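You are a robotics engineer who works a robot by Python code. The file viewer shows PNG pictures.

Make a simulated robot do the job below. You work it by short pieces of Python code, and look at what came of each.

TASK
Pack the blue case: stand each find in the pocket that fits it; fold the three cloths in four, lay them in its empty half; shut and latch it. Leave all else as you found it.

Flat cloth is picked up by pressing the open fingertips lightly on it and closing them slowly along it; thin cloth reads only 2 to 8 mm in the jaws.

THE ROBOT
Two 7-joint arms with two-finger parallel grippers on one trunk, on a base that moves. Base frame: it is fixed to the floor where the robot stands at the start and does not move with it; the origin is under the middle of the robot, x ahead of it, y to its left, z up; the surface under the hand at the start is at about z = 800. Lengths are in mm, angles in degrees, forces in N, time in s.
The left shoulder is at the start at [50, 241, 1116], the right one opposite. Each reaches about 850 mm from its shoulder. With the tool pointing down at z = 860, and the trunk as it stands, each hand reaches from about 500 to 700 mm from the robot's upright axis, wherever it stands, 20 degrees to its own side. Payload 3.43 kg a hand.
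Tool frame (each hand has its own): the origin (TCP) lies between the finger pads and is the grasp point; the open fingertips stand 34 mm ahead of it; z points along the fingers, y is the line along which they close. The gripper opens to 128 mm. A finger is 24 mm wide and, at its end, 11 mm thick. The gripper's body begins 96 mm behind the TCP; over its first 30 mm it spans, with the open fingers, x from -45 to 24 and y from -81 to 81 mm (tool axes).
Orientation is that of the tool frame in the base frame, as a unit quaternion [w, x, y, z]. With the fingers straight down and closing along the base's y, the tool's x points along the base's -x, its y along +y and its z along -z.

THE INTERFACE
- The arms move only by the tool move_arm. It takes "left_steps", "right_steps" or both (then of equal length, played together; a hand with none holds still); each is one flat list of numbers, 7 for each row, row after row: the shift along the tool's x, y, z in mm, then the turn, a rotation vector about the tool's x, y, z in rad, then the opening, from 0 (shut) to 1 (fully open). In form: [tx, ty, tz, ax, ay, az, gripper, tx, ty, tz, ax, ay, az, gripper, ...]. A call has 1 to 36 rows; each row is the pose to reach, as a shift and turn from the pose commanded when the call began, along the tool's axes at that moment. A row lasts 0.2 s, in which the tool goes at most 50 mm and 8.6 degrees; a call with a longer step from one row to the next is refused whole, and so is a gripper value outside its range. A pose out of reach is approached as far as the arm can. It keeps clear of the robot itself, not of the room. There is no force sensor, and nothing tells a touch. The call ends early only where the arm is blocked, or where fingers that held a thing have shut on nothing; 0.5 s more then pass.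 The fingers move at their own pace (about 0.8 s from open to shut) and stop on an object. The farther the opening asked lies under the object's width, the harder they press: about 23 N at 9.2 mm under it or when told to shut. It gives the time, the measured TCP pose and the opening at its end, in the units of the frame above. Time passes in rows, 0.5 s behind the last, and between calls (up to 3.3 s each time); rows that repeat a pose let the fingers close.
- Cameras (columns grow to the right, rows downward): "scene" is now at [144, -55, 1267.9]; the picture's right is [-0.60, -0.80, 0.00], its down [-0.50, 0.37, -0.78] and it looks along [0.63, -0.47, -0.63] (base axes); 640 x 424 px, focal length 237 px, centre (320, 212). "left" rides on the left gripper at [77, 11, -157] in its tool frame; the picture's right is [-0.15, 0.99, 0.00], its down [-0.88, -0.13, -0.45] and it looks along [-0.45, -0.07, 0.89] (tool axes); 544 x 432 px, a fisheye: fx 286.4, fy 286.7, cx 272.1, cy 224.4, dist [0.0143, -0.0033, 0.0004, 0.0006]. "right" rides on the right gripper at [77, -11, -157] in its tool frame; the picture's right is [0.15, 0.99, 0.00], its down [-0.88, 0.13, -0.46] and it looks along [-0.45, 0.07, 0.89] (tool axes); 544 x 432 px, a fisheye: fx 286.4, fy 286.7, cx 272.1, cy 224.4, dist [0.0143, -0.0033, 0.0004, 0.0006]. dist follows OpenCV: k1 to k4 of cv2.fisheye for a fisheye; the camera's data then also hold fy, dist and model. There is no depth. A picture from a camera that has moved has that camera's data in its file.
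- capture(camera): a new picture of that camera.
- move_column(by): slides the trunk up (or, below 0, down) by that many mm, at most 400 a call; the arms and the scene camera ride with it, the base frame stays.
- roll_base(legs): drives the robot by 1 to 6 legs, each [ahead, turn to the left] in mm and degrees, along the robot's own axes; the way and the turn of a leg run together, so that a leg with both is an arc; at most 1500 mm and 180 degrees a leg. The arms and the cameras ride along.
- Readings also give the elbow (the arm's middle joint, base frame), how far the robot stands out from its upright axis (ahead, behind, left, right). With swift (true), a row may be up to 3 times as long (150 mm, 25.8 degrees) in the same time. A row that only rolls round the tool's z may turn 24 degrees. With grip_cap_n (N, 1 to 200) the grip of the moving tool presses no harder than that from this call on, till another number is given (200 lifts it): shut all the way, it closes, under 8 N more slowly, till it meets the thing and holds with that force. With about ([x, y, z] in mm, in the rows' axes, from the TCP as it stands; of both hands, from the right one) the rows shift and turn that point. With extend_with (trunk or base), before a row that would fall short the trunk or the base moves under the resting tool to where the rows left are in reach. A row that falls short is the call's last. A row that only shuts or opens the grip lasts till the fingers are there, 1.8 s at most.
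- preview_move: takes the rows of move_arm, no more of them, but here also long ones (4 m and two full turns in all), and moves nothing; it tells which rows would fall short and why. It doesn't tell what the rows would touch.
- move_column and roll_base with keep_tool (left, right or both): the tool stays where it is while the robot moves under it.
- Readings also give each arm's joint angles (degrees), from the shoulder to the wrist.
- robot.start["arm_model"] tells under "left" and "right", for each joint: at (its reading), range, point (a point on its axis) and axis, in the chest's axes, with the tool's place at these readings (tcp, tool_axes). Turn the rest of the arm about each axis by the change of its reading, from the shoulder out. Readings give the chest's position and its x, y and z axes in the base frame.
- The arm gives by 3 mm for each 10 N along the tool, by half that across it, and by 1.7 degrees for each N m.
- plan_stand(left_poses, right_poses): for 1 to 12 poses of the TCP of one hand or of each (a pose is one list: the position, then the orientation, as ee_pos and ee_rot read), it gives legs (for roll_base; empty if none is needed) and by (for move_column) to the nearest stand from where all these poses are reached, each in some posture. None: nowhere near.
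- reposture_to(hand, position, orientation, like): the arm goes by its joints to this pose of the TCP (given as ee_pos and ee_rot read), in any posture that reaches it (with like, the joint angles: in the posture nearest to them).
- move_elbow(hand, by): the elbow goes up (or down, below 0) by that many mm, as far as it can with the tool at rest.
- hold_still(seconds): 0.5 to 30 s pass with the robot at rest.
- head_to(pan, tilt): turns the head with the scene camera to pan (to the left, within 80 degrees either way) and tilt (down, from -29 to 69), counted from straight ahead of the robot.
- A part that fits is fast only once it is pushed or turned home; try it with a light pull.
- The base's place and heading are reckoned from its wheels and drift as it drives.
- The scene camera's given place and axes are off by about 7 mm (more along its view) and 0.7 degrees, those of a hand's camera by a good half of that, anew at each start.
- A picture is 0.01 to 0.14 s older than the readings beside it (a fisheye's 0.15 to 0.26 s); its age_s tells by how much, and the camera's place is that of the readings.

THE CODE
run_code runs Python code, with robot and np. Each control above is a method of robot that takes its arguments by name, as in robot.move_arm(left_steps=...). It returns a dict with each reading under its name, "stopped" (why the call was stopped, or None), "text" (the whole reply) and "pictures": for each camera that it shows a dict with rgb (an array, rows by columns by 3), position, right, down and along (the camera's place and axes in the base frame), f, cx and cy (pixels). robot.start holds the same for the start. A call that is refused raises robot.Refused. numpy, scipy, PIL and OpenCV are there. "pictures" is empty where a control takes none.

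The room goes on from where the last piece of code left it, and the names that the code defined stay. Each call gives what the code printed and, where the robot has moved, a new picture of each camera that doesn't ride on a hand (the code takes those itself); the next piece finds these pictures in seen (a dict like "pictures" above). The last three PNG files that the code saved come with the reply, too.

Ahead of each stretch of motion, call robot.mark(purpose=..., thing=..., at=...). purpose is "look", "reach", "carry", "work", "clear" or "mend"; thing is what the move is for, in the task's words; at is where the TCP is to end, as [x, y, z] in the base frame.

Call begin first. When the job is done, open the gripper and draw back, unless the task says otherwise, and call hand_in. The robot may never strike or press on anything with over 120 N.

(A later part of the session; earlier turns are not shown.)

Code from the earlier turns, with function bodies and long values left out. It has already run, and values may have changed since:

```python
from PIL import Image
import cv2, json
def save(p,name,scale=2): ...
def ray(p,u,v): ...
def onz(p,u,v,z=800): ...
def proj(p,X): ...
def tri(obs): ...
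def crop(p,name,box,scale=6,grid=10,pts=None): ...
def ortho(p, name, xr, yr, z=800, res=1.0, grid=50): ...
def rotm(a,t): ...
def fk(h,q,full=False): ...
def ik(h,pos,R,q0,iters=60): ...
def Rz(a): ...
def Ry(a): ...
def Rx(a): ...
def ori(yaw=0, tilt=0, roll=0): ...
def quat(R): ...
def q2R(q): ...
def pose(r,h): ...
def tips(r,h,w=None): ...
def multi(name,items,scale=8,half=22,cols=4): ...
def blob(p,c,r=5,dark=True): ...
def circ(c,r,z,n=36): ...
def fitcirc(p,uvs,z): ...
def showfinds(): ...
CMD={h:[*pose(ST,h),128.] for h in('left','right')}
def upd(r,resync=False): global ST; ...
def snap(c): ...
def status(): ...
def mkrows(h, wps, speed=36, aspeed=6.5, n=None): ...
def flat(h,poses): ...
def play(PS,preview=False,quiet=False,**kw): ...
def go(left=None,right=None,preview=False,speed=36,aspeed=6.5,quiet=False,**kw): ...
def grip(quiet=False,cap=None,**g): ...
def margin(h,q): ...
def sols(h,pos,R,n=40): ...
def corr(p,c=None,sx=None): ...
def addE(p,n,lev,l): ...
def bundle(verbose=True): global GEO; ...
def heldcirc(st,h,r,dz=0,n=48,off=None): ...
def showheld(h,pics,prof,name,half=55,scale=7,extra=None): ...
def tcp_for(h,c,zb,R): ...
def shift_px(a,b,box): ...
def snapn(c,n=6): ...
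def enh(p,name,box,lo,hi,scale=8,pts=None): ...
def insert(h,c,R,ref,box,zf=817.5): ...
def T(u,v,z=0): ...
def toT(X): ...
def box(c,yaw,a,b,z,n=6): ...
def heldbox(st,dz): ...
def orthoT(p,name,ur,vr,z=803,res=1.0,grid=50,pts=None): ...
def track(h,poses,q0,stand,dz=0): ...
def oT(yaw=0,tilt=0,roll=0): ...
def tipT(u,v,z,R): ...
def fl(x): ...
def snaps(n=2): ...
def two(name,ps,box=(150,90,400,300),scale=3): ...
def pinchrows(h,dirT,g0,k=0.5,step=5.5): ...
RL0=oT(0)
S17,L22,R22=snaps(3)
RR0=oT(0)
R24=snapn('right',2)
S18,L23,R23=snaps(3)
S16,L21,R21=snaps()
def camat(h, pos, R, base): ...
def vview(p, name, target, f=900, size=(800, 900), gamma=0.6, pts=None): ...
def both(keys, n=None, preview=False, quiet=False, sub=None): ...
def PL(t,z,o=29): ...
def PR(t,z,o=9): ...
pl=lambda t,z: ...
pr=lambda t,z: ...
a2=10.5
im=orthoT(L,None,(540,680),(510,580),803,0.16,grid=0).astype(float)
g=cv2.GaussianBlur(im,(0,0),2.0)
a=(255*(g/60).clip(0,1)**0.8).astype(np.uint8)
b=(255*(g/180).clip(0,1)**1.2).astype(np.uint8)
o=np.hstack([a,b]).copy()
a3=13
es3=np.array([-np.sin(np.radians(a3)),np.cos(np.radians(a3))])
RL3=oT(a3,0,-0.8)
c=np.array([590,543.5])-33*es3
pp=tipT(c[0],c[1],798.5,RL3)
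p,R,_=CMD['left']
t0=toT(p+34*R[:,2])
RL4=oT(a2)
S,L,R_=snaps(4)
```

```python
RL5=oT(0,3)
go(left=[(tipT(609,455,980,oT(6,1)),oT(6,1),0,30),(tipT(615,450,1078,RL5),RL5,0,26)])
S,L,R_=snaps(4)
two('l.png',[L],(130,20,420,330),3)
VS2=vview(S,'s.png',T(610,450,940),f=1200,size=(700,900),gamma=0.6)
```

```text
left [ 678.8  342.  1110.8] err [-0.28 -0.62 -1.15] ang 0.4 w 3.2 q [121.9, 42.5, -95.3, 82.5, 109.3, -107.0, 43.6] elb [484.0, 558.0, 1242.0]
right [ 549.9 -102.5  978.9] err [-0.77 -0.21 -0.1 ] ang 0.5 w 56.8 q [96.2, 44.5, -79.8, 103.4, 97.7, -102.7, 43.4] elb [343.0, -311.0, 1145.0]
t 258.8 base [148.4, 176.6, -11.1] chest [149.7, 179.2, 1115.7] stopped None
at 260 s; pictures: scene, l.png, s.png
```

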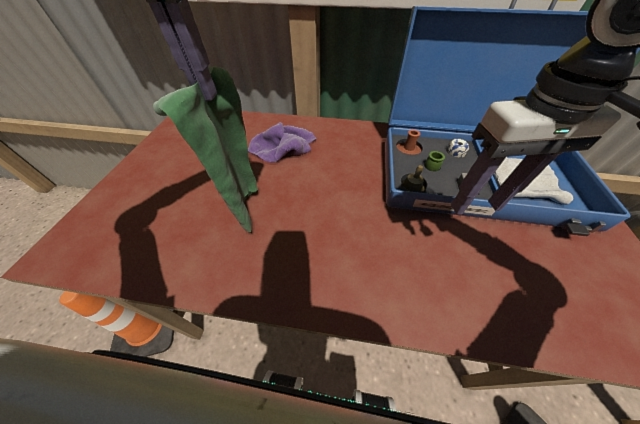

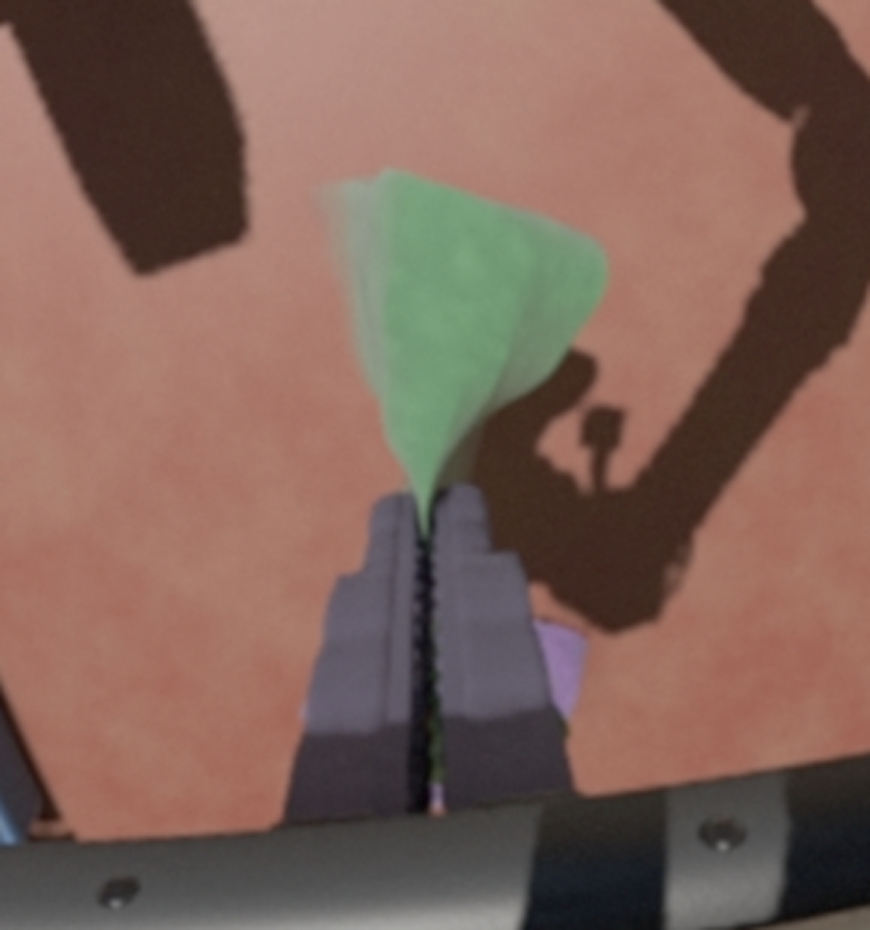

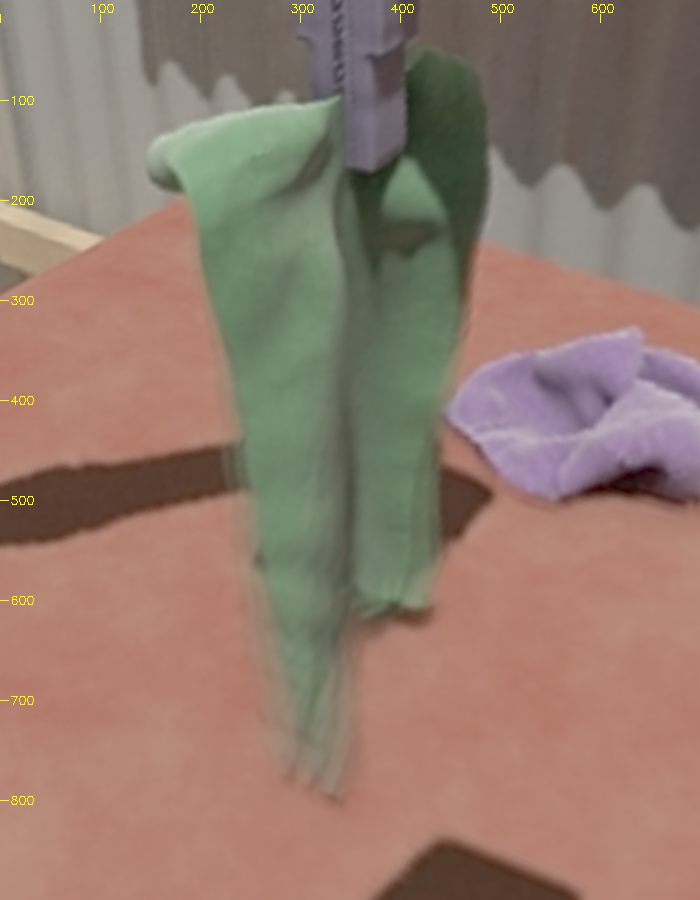

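```python
S,L,R_=snaps(3)
two('l.png',[L],(130,20,420,330),3)
VS2=vview(S,'s.png',T(610,450,940),f=1200,size=(700,900),gamma=0.6)
crop(R_,'r.png',(440,230,544,432),4,20)
```

```text
at 261 s; pictures: l.png, s.png, r.png
```

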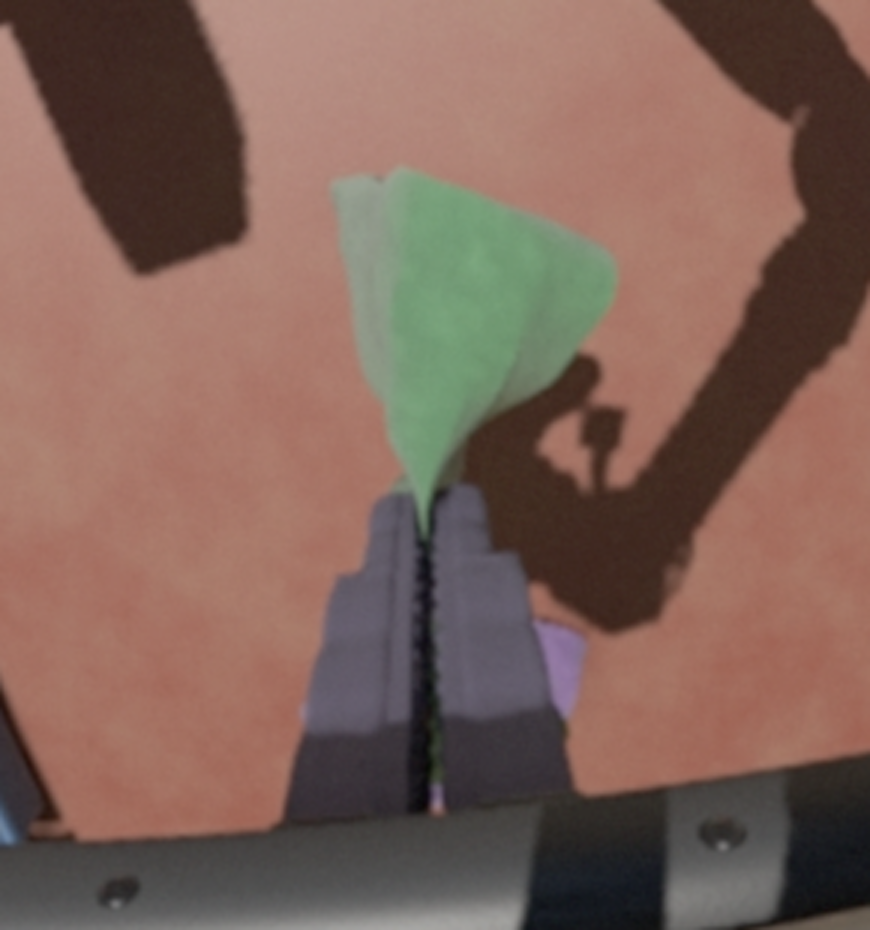

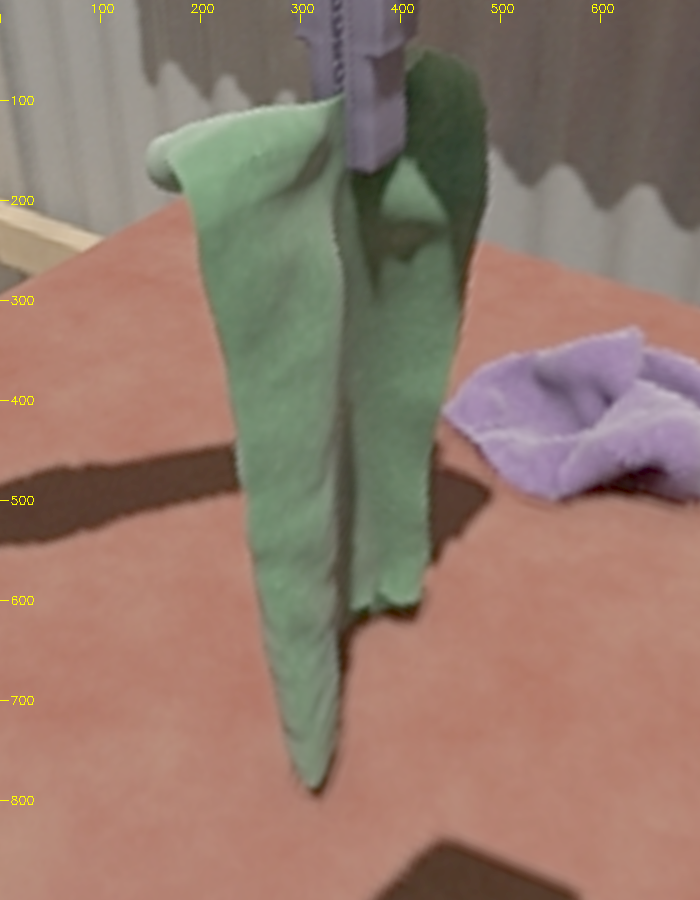

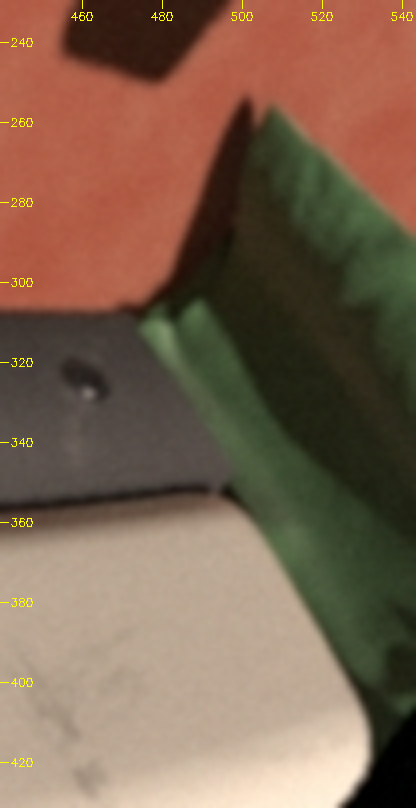

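```python
R0y=oT(0,2)
W=[(tipT(612,418,1072,R0y),R0y,0,26),(tipT(608,380,1052,R0y),R0y,0,26),(tipT(605,335,1018,R0y),R0y,0,26),(tipT(603,292,975,R0y),R0y,0,26),(tipT(602,255,938,R0y),R0y,0,26),(tipT(602,168,942,R0y),R0y,0,22)]
r=go(left=W,preview=True)
if 'every row' in r['text']:
    robot.mark(purpose='work',thing='green cloth',at=fl(tipT(602,320,828,RL0)))
    go(left=W)
    S,L,R_=snaps(4)
    two('l.png',[L,R_],(130,20,544,340),2)
    orthoT(S,'s.png',(460,760),(100,480),804,0.45,grid=20)
```

```text
14 rows; every row is in reach
left [620.4  66.5 973.4] err [ 0.1  -0.03 -2.58] ang 0.3 w 3.2 q [108.0, 5.2, -98.1, 75.0, 107.0, -88.0, 69.6] elb [537.0, 359.0, 1210.0]
right [ 550.  -102.3  978.9] err [-0.67 -0.01 -0.1 ] ang 0.4 w 56.8 q [96.1, 44.5, -79.9, 103.4, 97.7, -102.6, 43.5] elb [343.0, -311.0, 1145.0]
t 264.2 base [148.4, 176.6, -11.1] chest [149.7, 179.3, 1116.4] stopped None
at 264 s; pictures: scene, l.png, s.png
```

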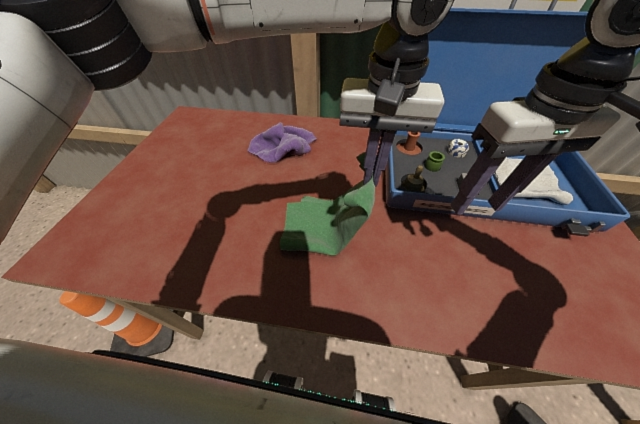

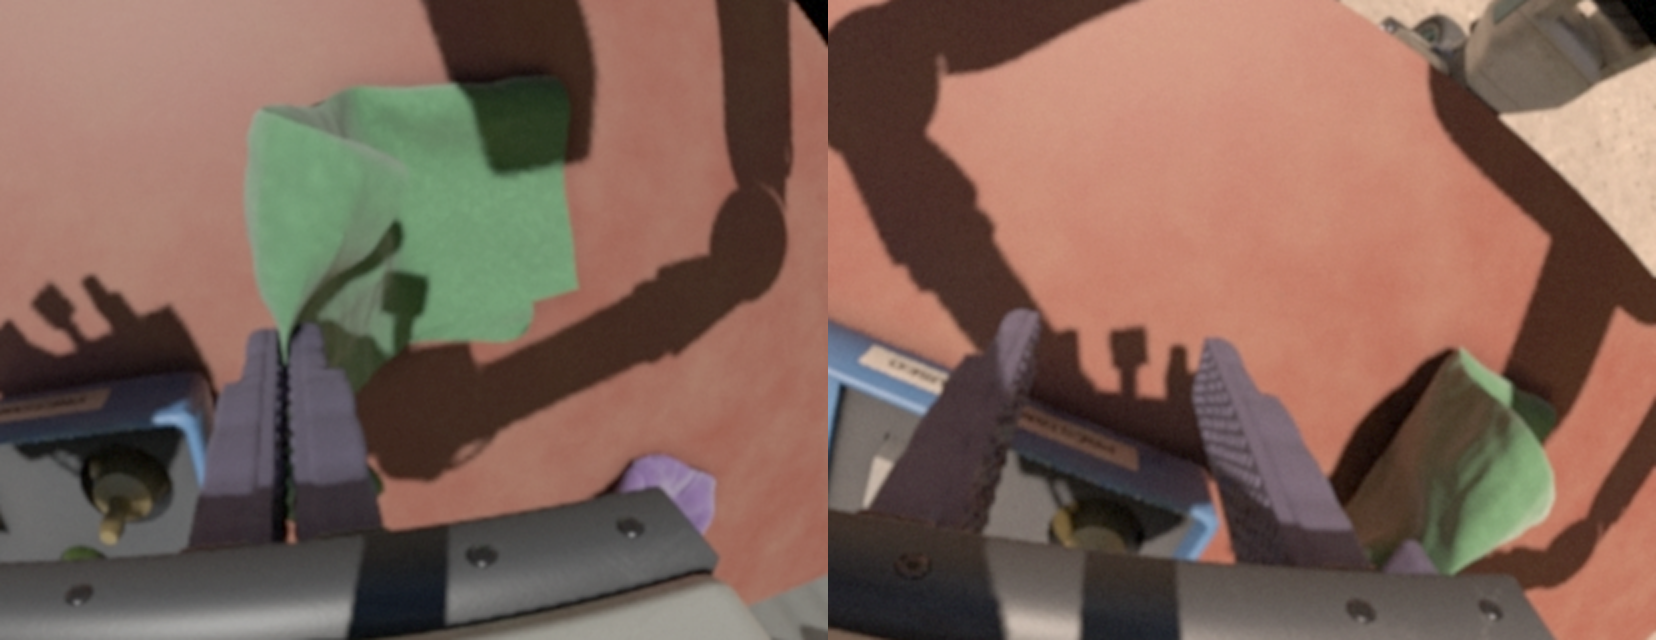

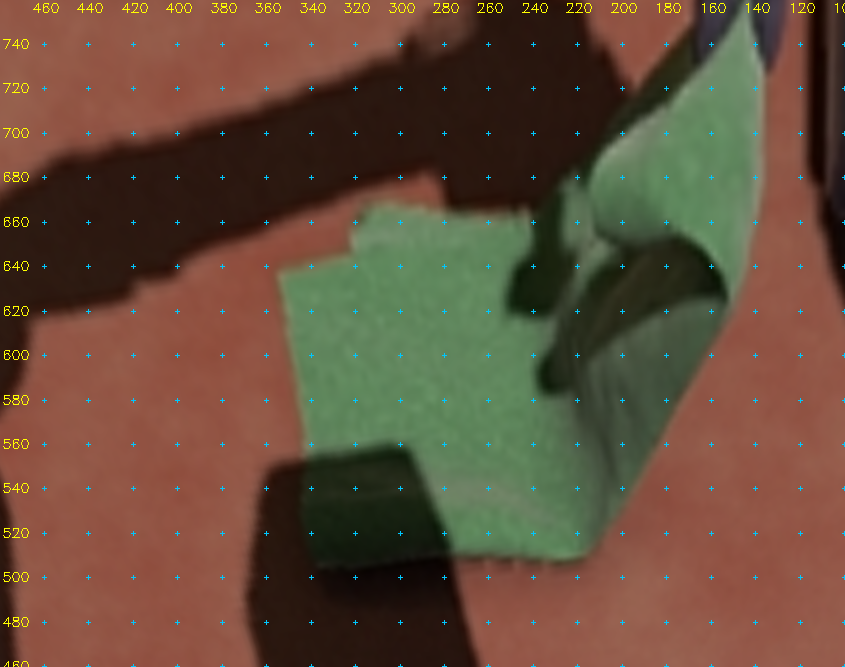

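```python
S,L,R_=snaps(10)
orthoT(L,'l.png',(480,720),(170,400),804,0.28,grid=20)
VS2=vview(S,'s.png',T(630,300,810),f=3000,size=(900,700),gamma=0.9)
```

```text
at 264 s; pictures: l.png, s.png
```

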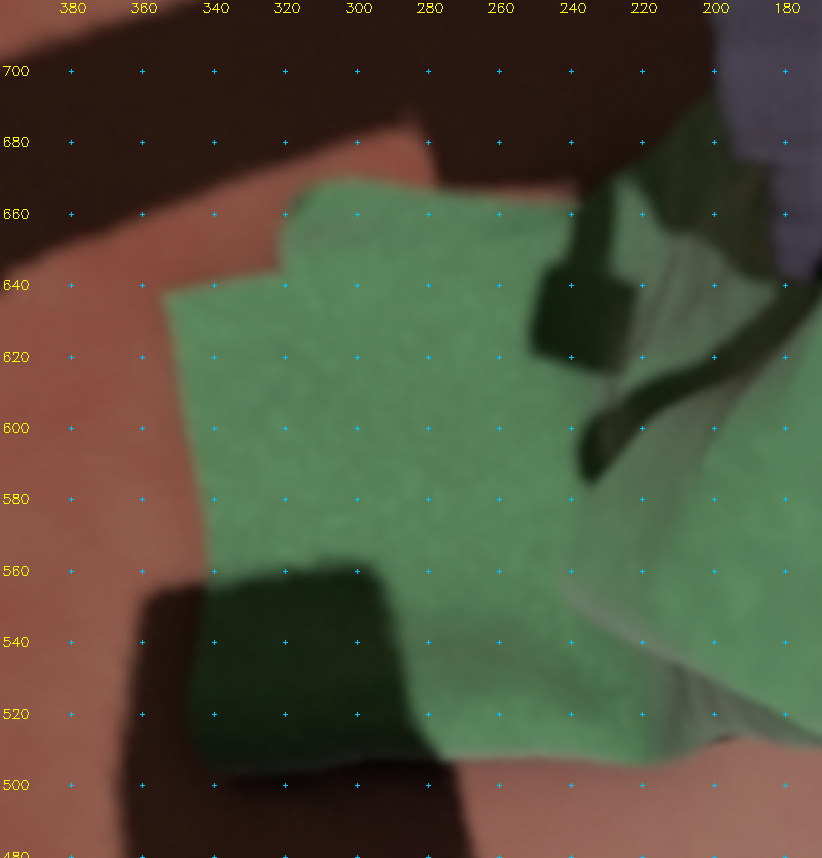

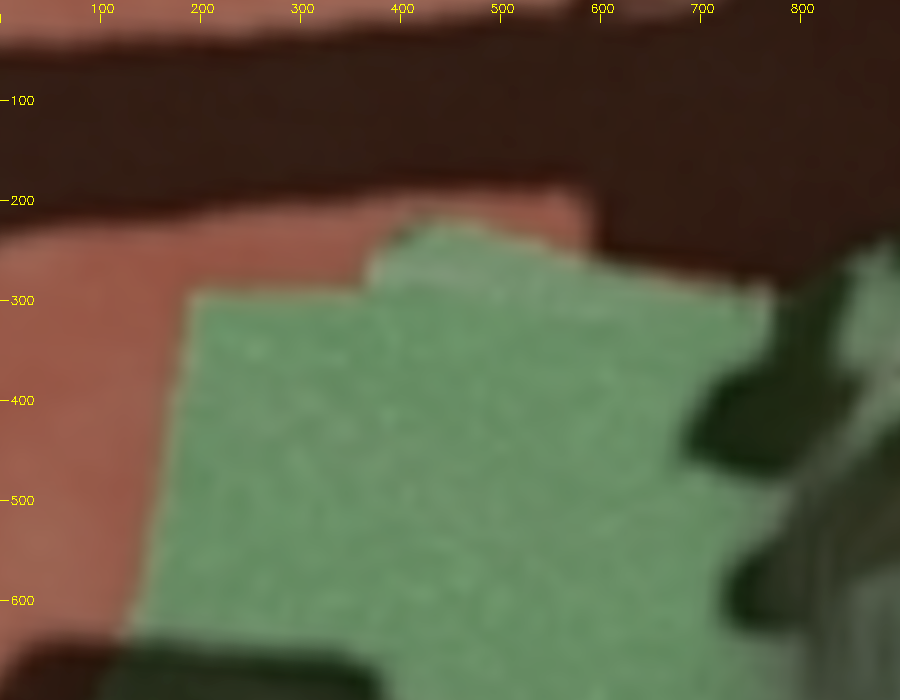

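```python
W=[(tipT(601,170,898,R0y),R0y,0,20),(tipT(600,198,861,R0y),R0y,0,20),(tipT(599,240,841,R0y),R0y,0,20),(tipT(598,292,828,RL0),RL0,0,20)]
go(left=W)
S,L,R_=snaps(4)
orthoT(L,'l.png',(480,720),(150,400),808,0.3,grid=20)
VS2=vview(S,'s.png',T(590,270,815),f=2000,size=(900,700),gamma=0.8)
```

```text
left [637.9 188.4 860.9] err [-0.09 -0.9  -1.1 ] ang 0.3 w 3.2 q [100.0, 25.6, -106.7, 92.6, 98.6, -77.5, 66.0] elb [546.0, 467.0, 1160.0]
right [ 549.9 -102.5  978.9] err [-0.77 -0.21 -0.1 ] ang 0.5 w 56.8 q [96.2, 44.5, -79.8, 103.4, 97.8, -102.7, 43.4] elb [343.0, -311.0, 1144.0]
t 267.3 base [148.4, 176.6, -11.1] chest [149.6, 179.1, 1115.5] stopped None
at 267 s; pictures: scene, l.png, s.png
```

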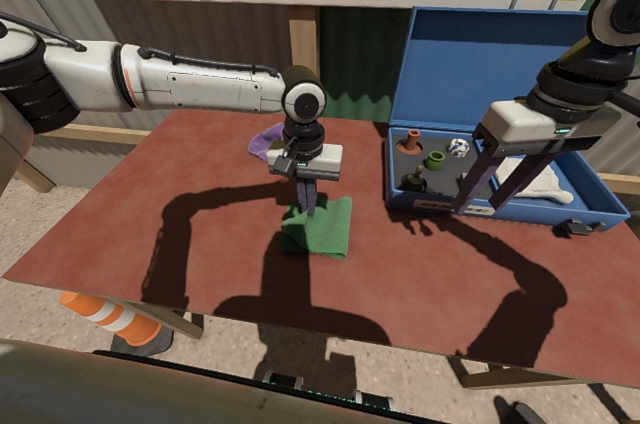

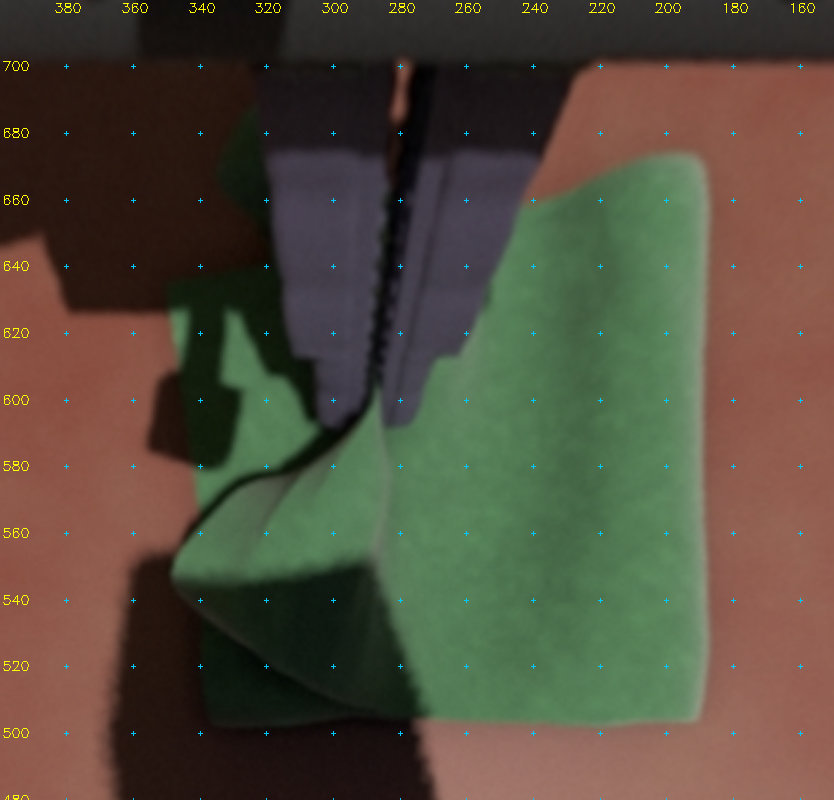

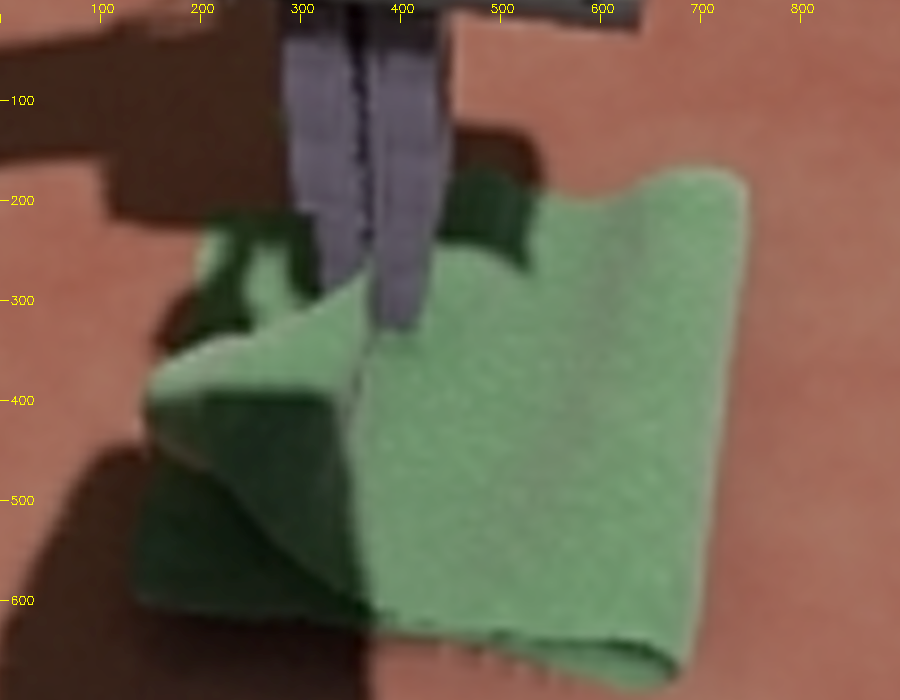

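```python
robot.mark(purpose='clear',thing='green cloth',at=fl(tipT(598,330,880,RL0)))
rows=[(tipT(598,289+g/2,z,RL0),RL0,g) for g,z in [(12,827),(26,826),(42,826),(58,827),(72,832)]]
play({'left':rows},quiet=True)
RLv=oT(0,22,0)
Wl=[(tipT(602,332,880,RL0),RL0,80),(tipT(680,420,950,oT(0,12)),oT(0,12),110),(tipT(790,440,955,RLv),RLv,128)]
Wr=[(tipT(562,0,945,oT(15)),oT(15),58,6),(tipT(575,120,915,oT(6)),oT(6),60),(tipT(584,205,872,RR0),RR0,60)]
r=go(left=Wl,right=Wr,preview=True)
if 'every row' in r['text']:
    robot.mark(purpose='reach',thing='green cloth',at=fl(tipT(586,214,800,RR0)))
    go(left=Wl,right=Wr)
    S,L,R_=snaps(8)
    orthoT(R_,'r.png',(480,720),(150,400),808,0.3,grid=20)
    orthoT(L,'l.png',(750,1020),(290,570),815,0.3,grid=20)
```

```text
8 rows; every row is in reach
left [839.4 305.5 985.3] err [ 0.18 -0.18 -1.22] ang 0.5 w 128.0 q [107.2, 34.8, -103.5, 69.7, 91.6, -74.0, 36.3] elb [526.0, 516.0, 1191.0]
right [609.3 106.  906. ] err [-0.53  0.2   0.  ] ang 0.5 w 59.8 q [90.5, 8.0, -86.0, 81.3, 89.7, -94.3, 71.7] elb [453.0, -149.0, 1121.0]
t 270.8 base [148.4, 176.6, -11.1] chest [149.6, 179.1, 1116.4] stopped None
at 271 s; pictures: scene, r.png, l.png
```

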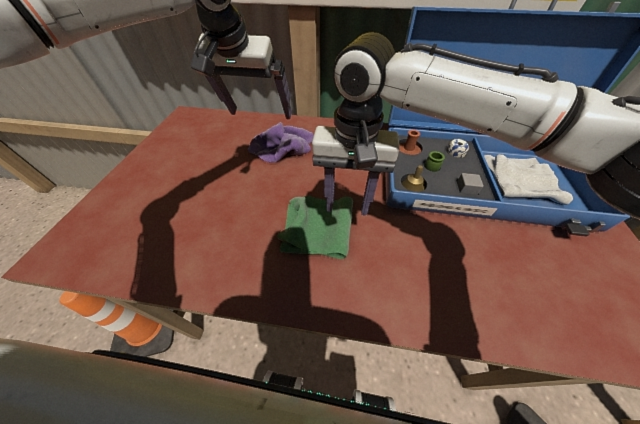

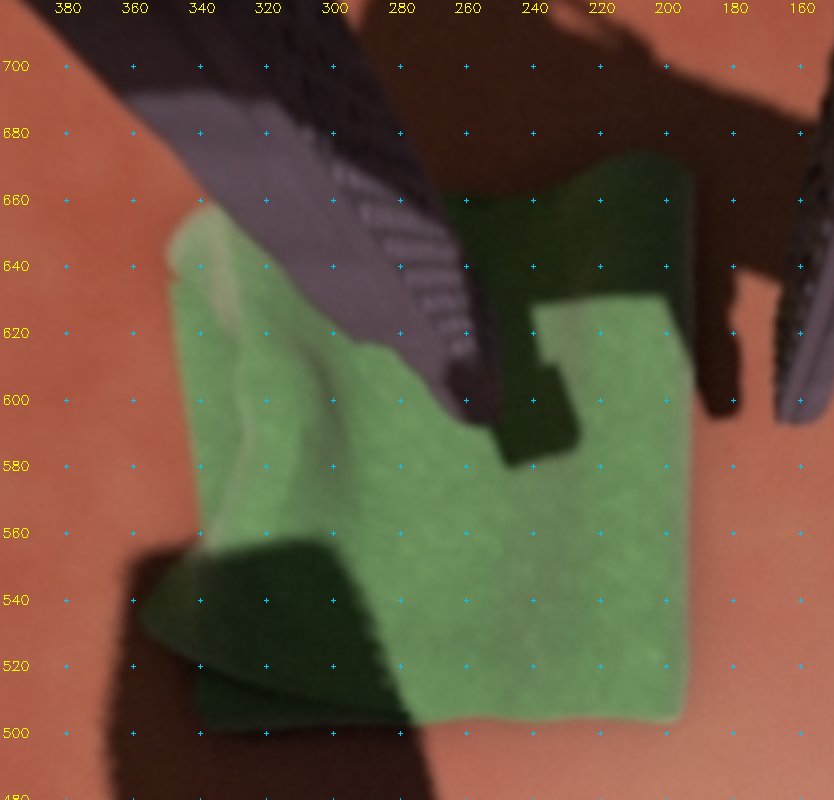

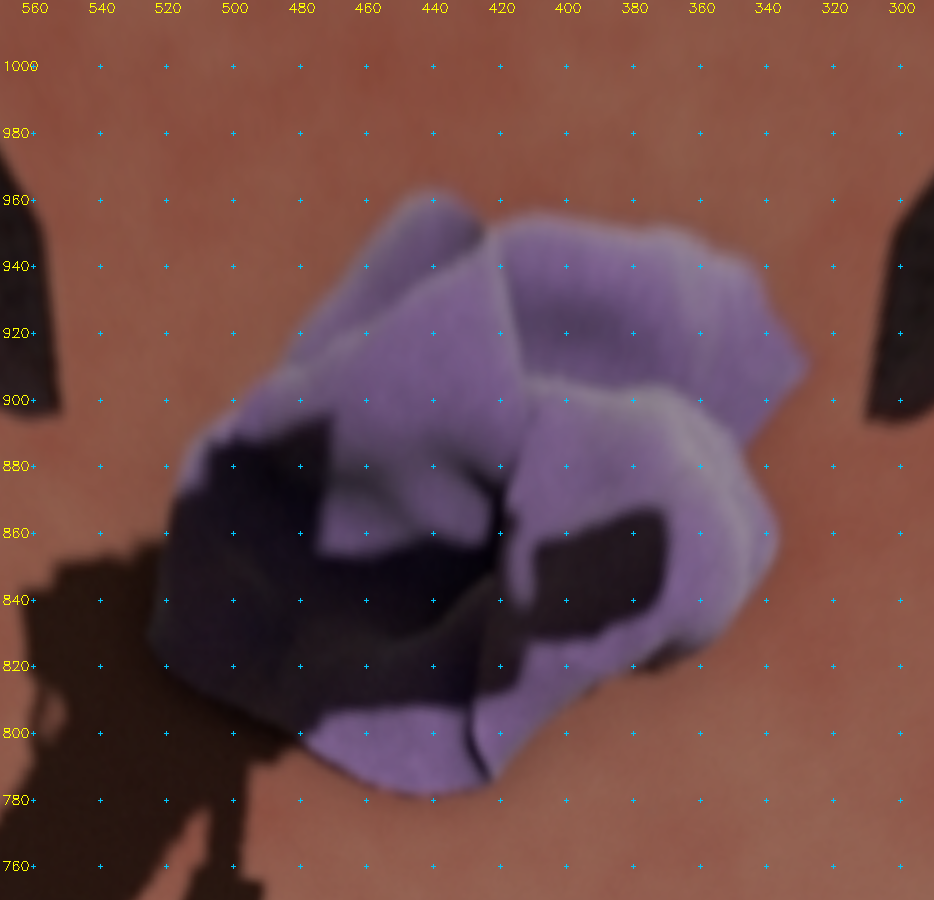

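```python
Ltop=L;Stop=S
pp=tipT(586,216,799.5,RR0)
go(right=[(tipT(586,215,830,RR0),RR0,60,26),(pp,RR0,60,12)],quiet=True)
robot.mark(purpose='carry',thing='green cloth',at=fl(tipT(738,-262,838,oT(-90,0,20))))
play({'right':pinchrows('right',(0,1,0),60,step=7)})
p,R,_=CMD['right'];t0=toT(p+34*R[:,2])
go(right=[(tipT(t0[0],t0[1],830,RR0),RR0,0,16),(tipT(t0[0],t0[1]+8,885,RR0),RR0,0,24),(tipT(t0[0]+2,t0[1]-5,975,oT(-4)),oT(-4),0,26)])
S,L,R_=snaps(3)
two('r.png',[R_],(130,40,420,330),3)
VS2=vview(S,'s.png',T(590,245,900),f=1500,size=(800,800),gamma=0.7)
```

```text
left [838.8 305.3 985.7] err [-0.42 -0.38 -0.82] ang 0.4 w 128.0 q [107.4, 34.8, -103.5, 69.9, 91.5, -74.0, 36.5] elb [525.0, 516.0, 1190.0]
right [618.3 143.1 836.5] err [ 0.07 -0.84  3.  ] ang 0.6 w 9.6 q [84.4, 1.1, -90.5, 74.1, 84.3, -87.7, 71.7] elb [459.0, -112.0, 1085.0]
t 274.4 base [148.4, 176.6, -11.1] chest [149.2, 179.0, 1115.3] stopped None
left [839.3 305.4 985.5] err [ 0.08 -0.28 -1.02] ang 0.4 w 128.0 q [107.2, 34.9, -103.5, 70.0, 91.4, -73.9, 36.6] elb [525.0, 516.0, 1191.0]
right [ 618.4  138.2 1009. ] err [-0.98 -0.47  0.  ] ang 0.3 w 9.6 q [99.7, -0.2, -79.0, 69.6, 95.2, -103.5, 73.8] elb [456.0, -105.0, 1173.0]
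t 276.5 base [148.4, 176.6, -11.1] chest [149.7, 179.1, 1116.7] stopped None
at 277 s; pictures: scene, r.png, s.png
```

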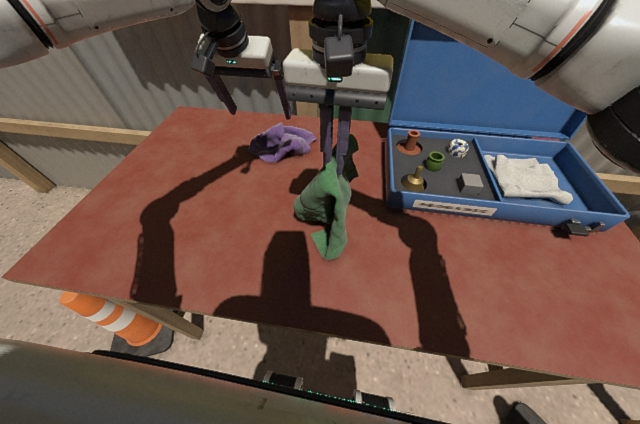

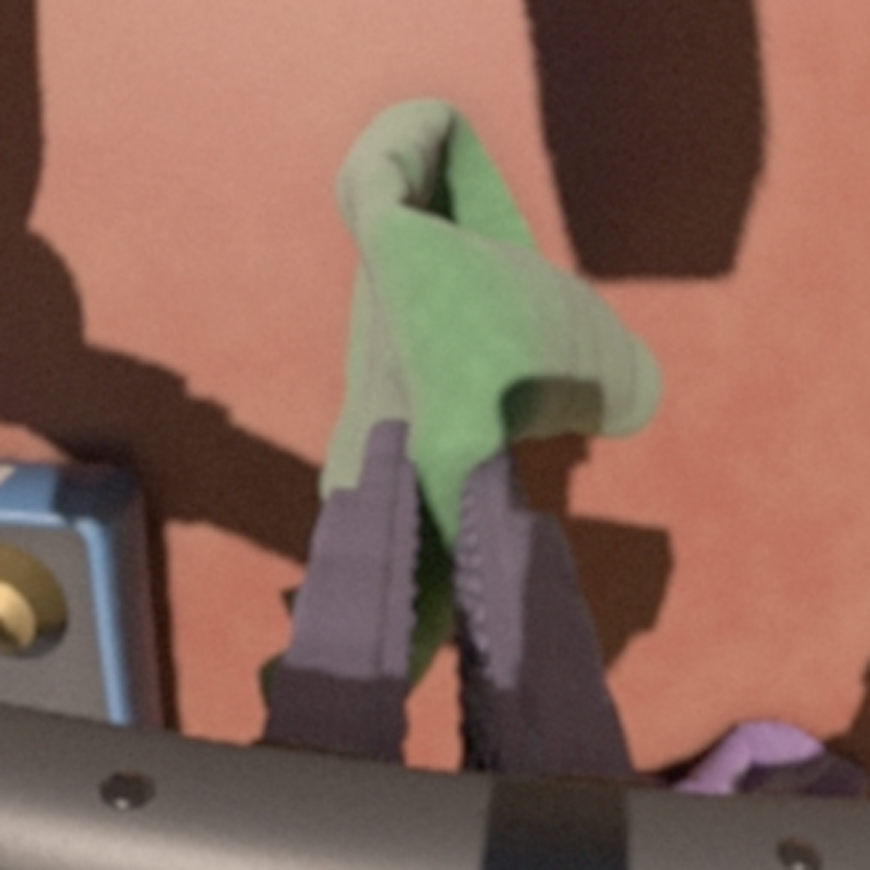

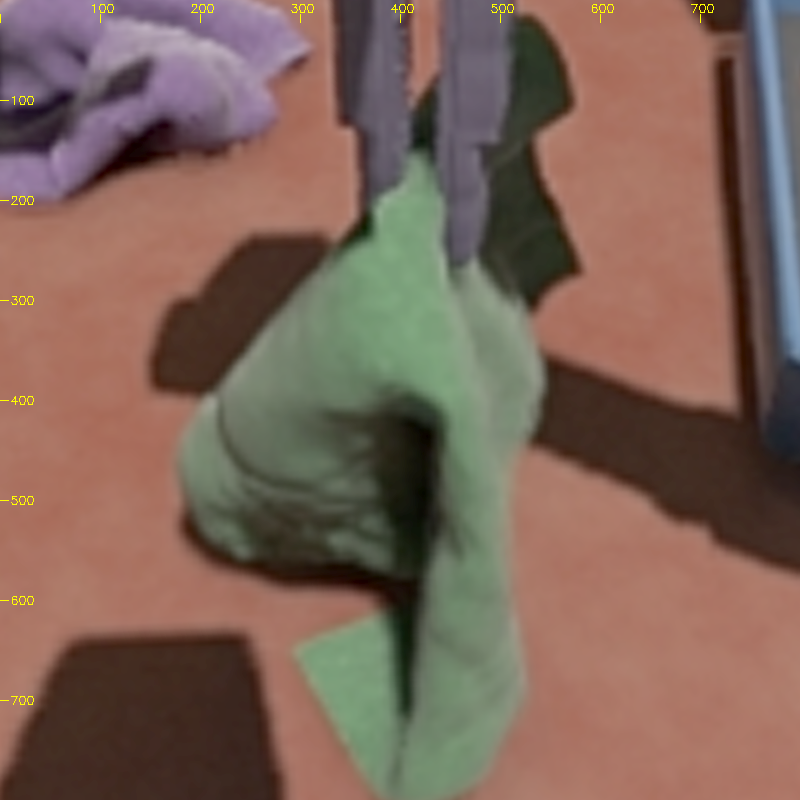

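```python
S,L,R_=snaps(10)
VS2=vview(S,'s.png',T(570,245,880),f=1400,size=(800,1000),gamma=0.7)
save(R_,'r.png',2)
save(L,'l.png',2)
```

```text
at 277 s; pictures: s.png, r.png, l.png
```

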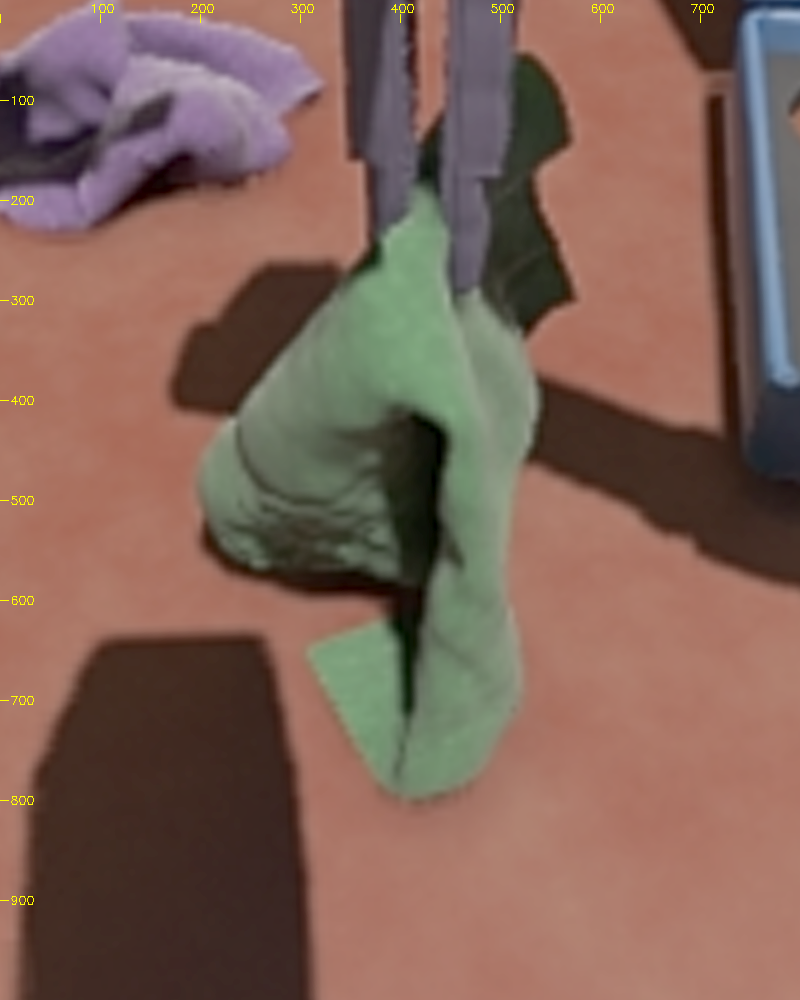

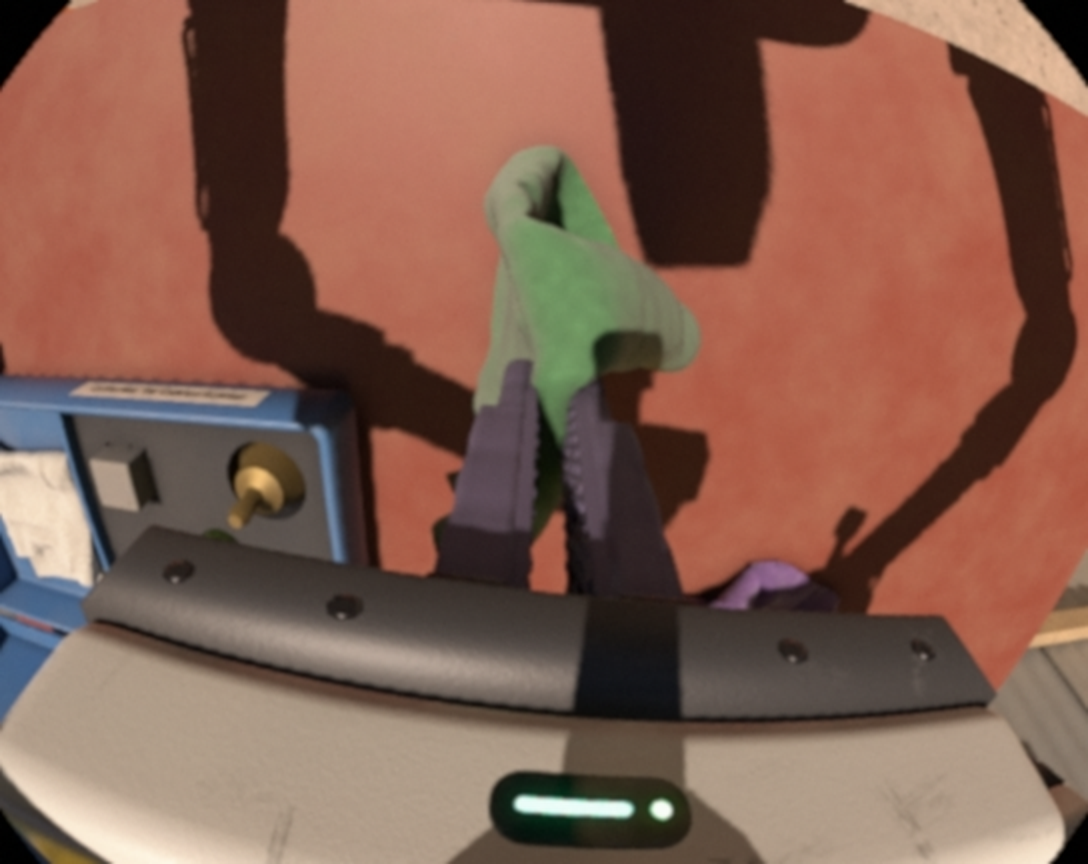

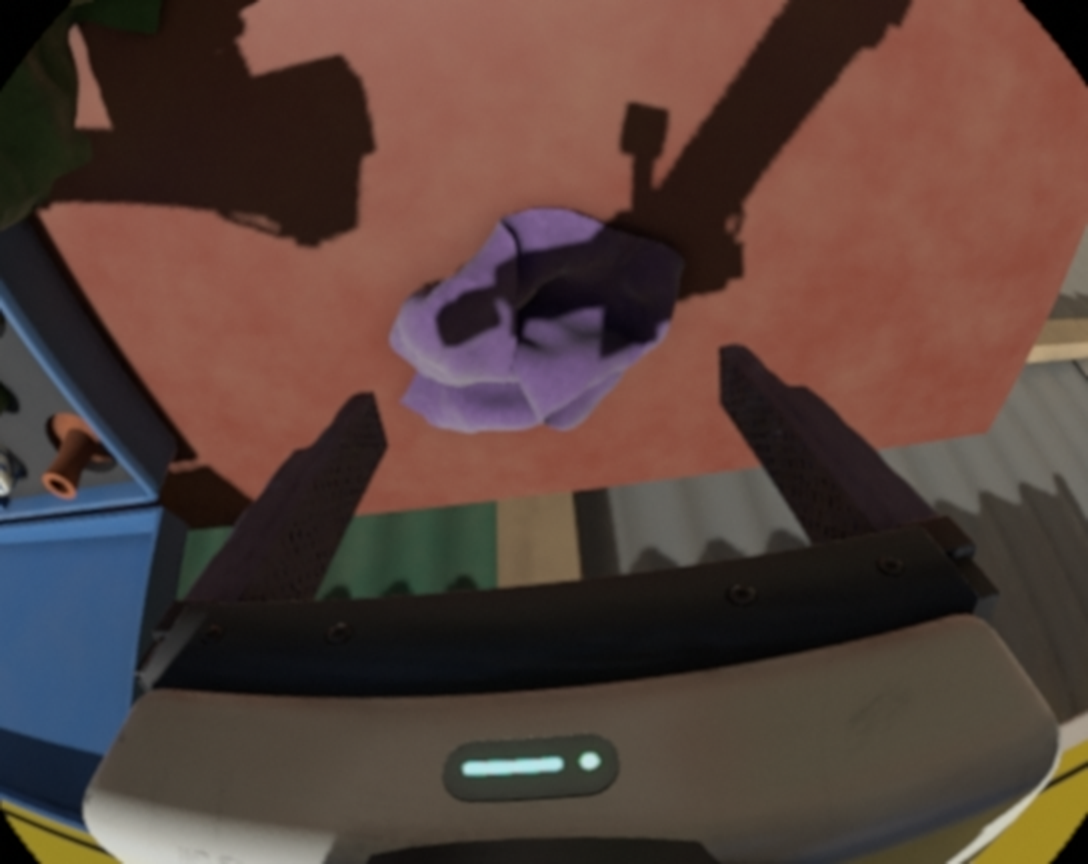

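```python
print(toT(onz(VS2,308,652,803)).round(0),toT(onz(VS2,400,798,803)).round(0))
Rr=oT(0,0,0)
W=[(tipT(586,190,950,oT(-2)),oT(-2),0,26),(tipT(580,110,885,Rr),Rr,0,26),(tipT(572,20,842,Rr),Rr,0,24),(tipT(570,-10,832,Rr),Rr,0,20)]
r=go(right=W,preview=True)
if 'every row' in r['text']:
    robot.mark(purpose='mend',thing='green cloth',at=fl(W[-1][0]))
    go(right=W)
    S,L,R_=snaps(6)
    VS2=vview(S,'s.png',T(570,130,810),f=1400,size=(1100,700),gamma=0.8)
    two('r.png',[R_],(150,20,544,330),3)
```

```text
[553. 279. 803.] [496. 237. 803.]
12 rows; every row is in reach
left [839.2 305.3 985.5] err [-0.02 -0.38 -1.02] ang 0.3 w 128.0 q [107.3, 34.8, -103.5, 70.0, 91.4, -74.0, 36.6] elb [525.0, 516.0, 1191.0]
right [ 560.1 -104.3  866. ] err [-0.43 -0.36  0.  ] ang 0.2 w 9.6 q [84.0, 44.8, -84.9, 103.6, 86.1, -91.8, 57.1] elb [343.0, -312.0, 1094.0]
t 280.2 base [148.4, 176.6, -11.1] chest [149.7, 179.2, 1116.3] stopped None
at 280 s; pictures: scene, s.png, r.png
```

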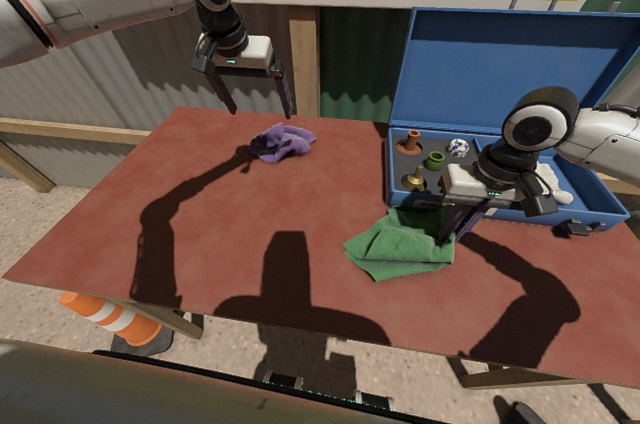

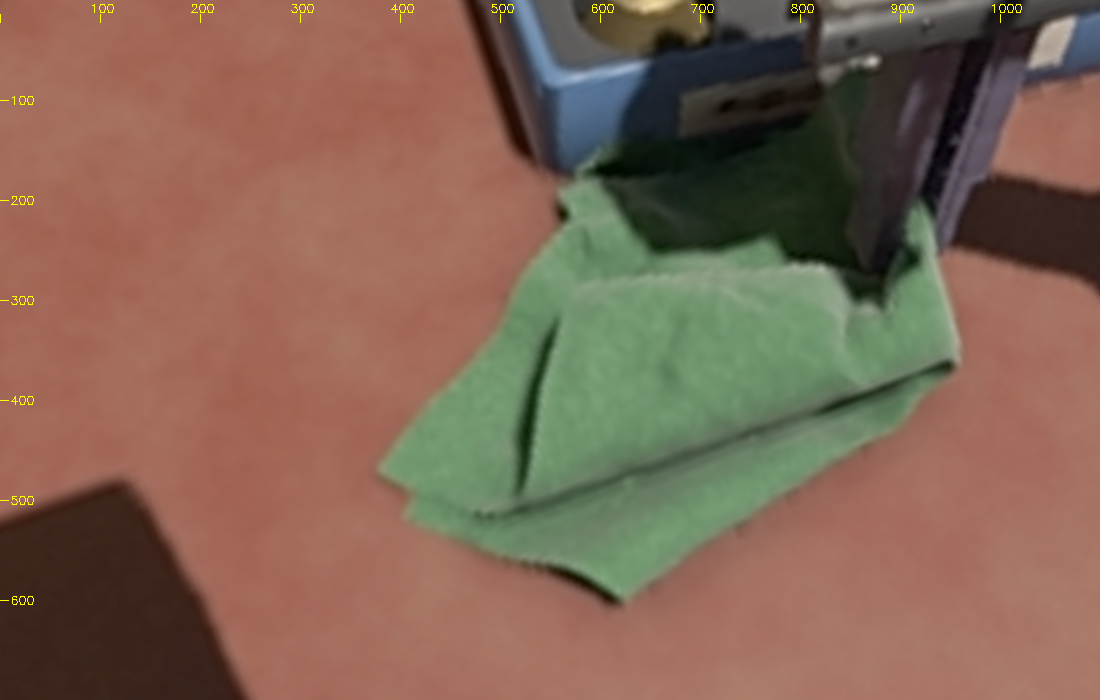

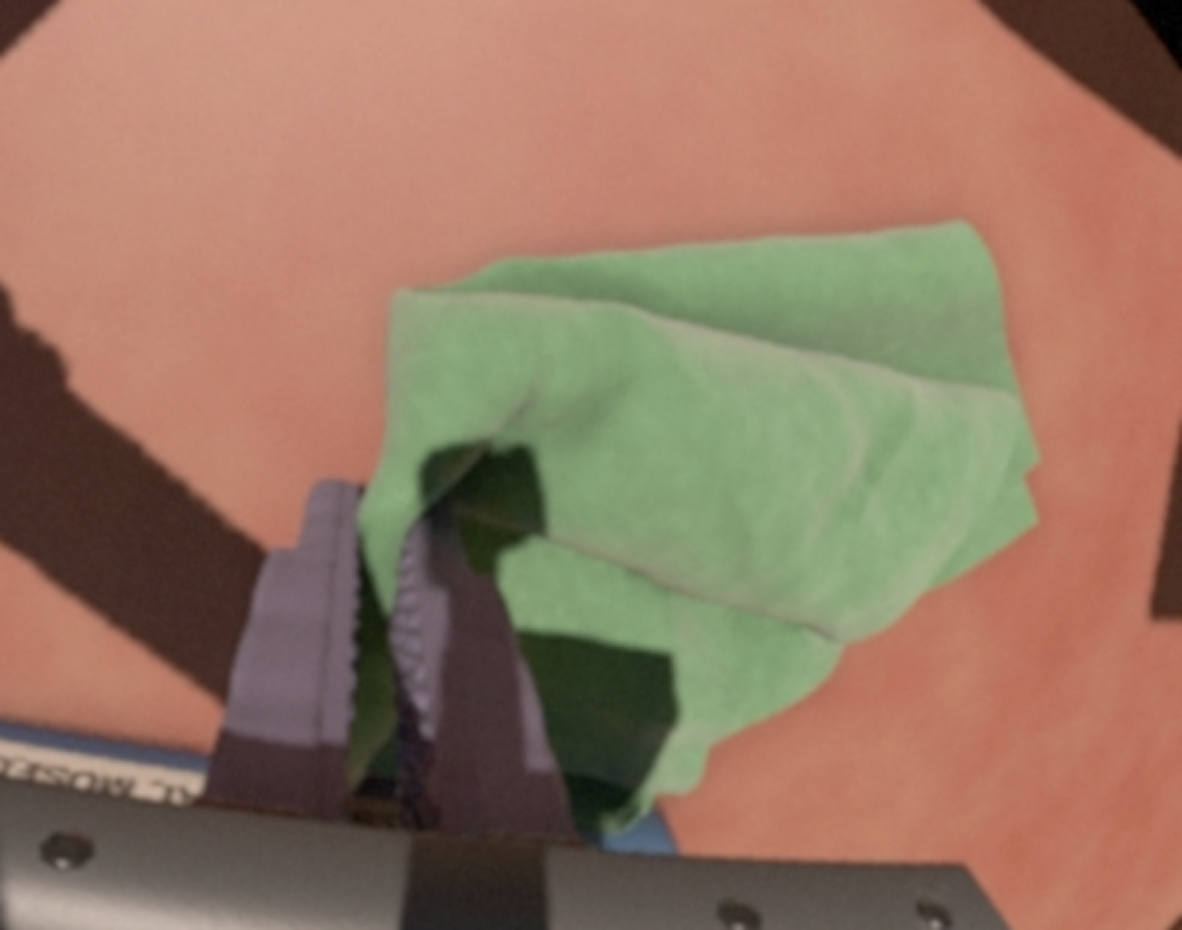

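```python
orthoT(S,'s.png',(420,700),(-60,260),804,0.35,grid=20)
orthoT(R_,'r.png',(420,700),(-60,260),804,0.35,grid=20)
for k in ['R19','R20','R21','R22','R23','R24','R25']:
    print(k,toT(np.array(globals()[k]['position'])).round(0))
two('l.png',[R21,R22,R23,R24],(170,60,370,320),2)
```

```text
R19 [ 513.    3. 1137.]
R20 [ 512.    3. 1136.]
R21 [ 490.  -42. 1136.]
R22 [ 513.    3. 1136.]
R23 [ 685. -186. 1012.]
R24 [517. 223. 994.]
R25 [ 622. -195. 1126.]
at 280 s; pictures: s.png, r.png, l.png
```

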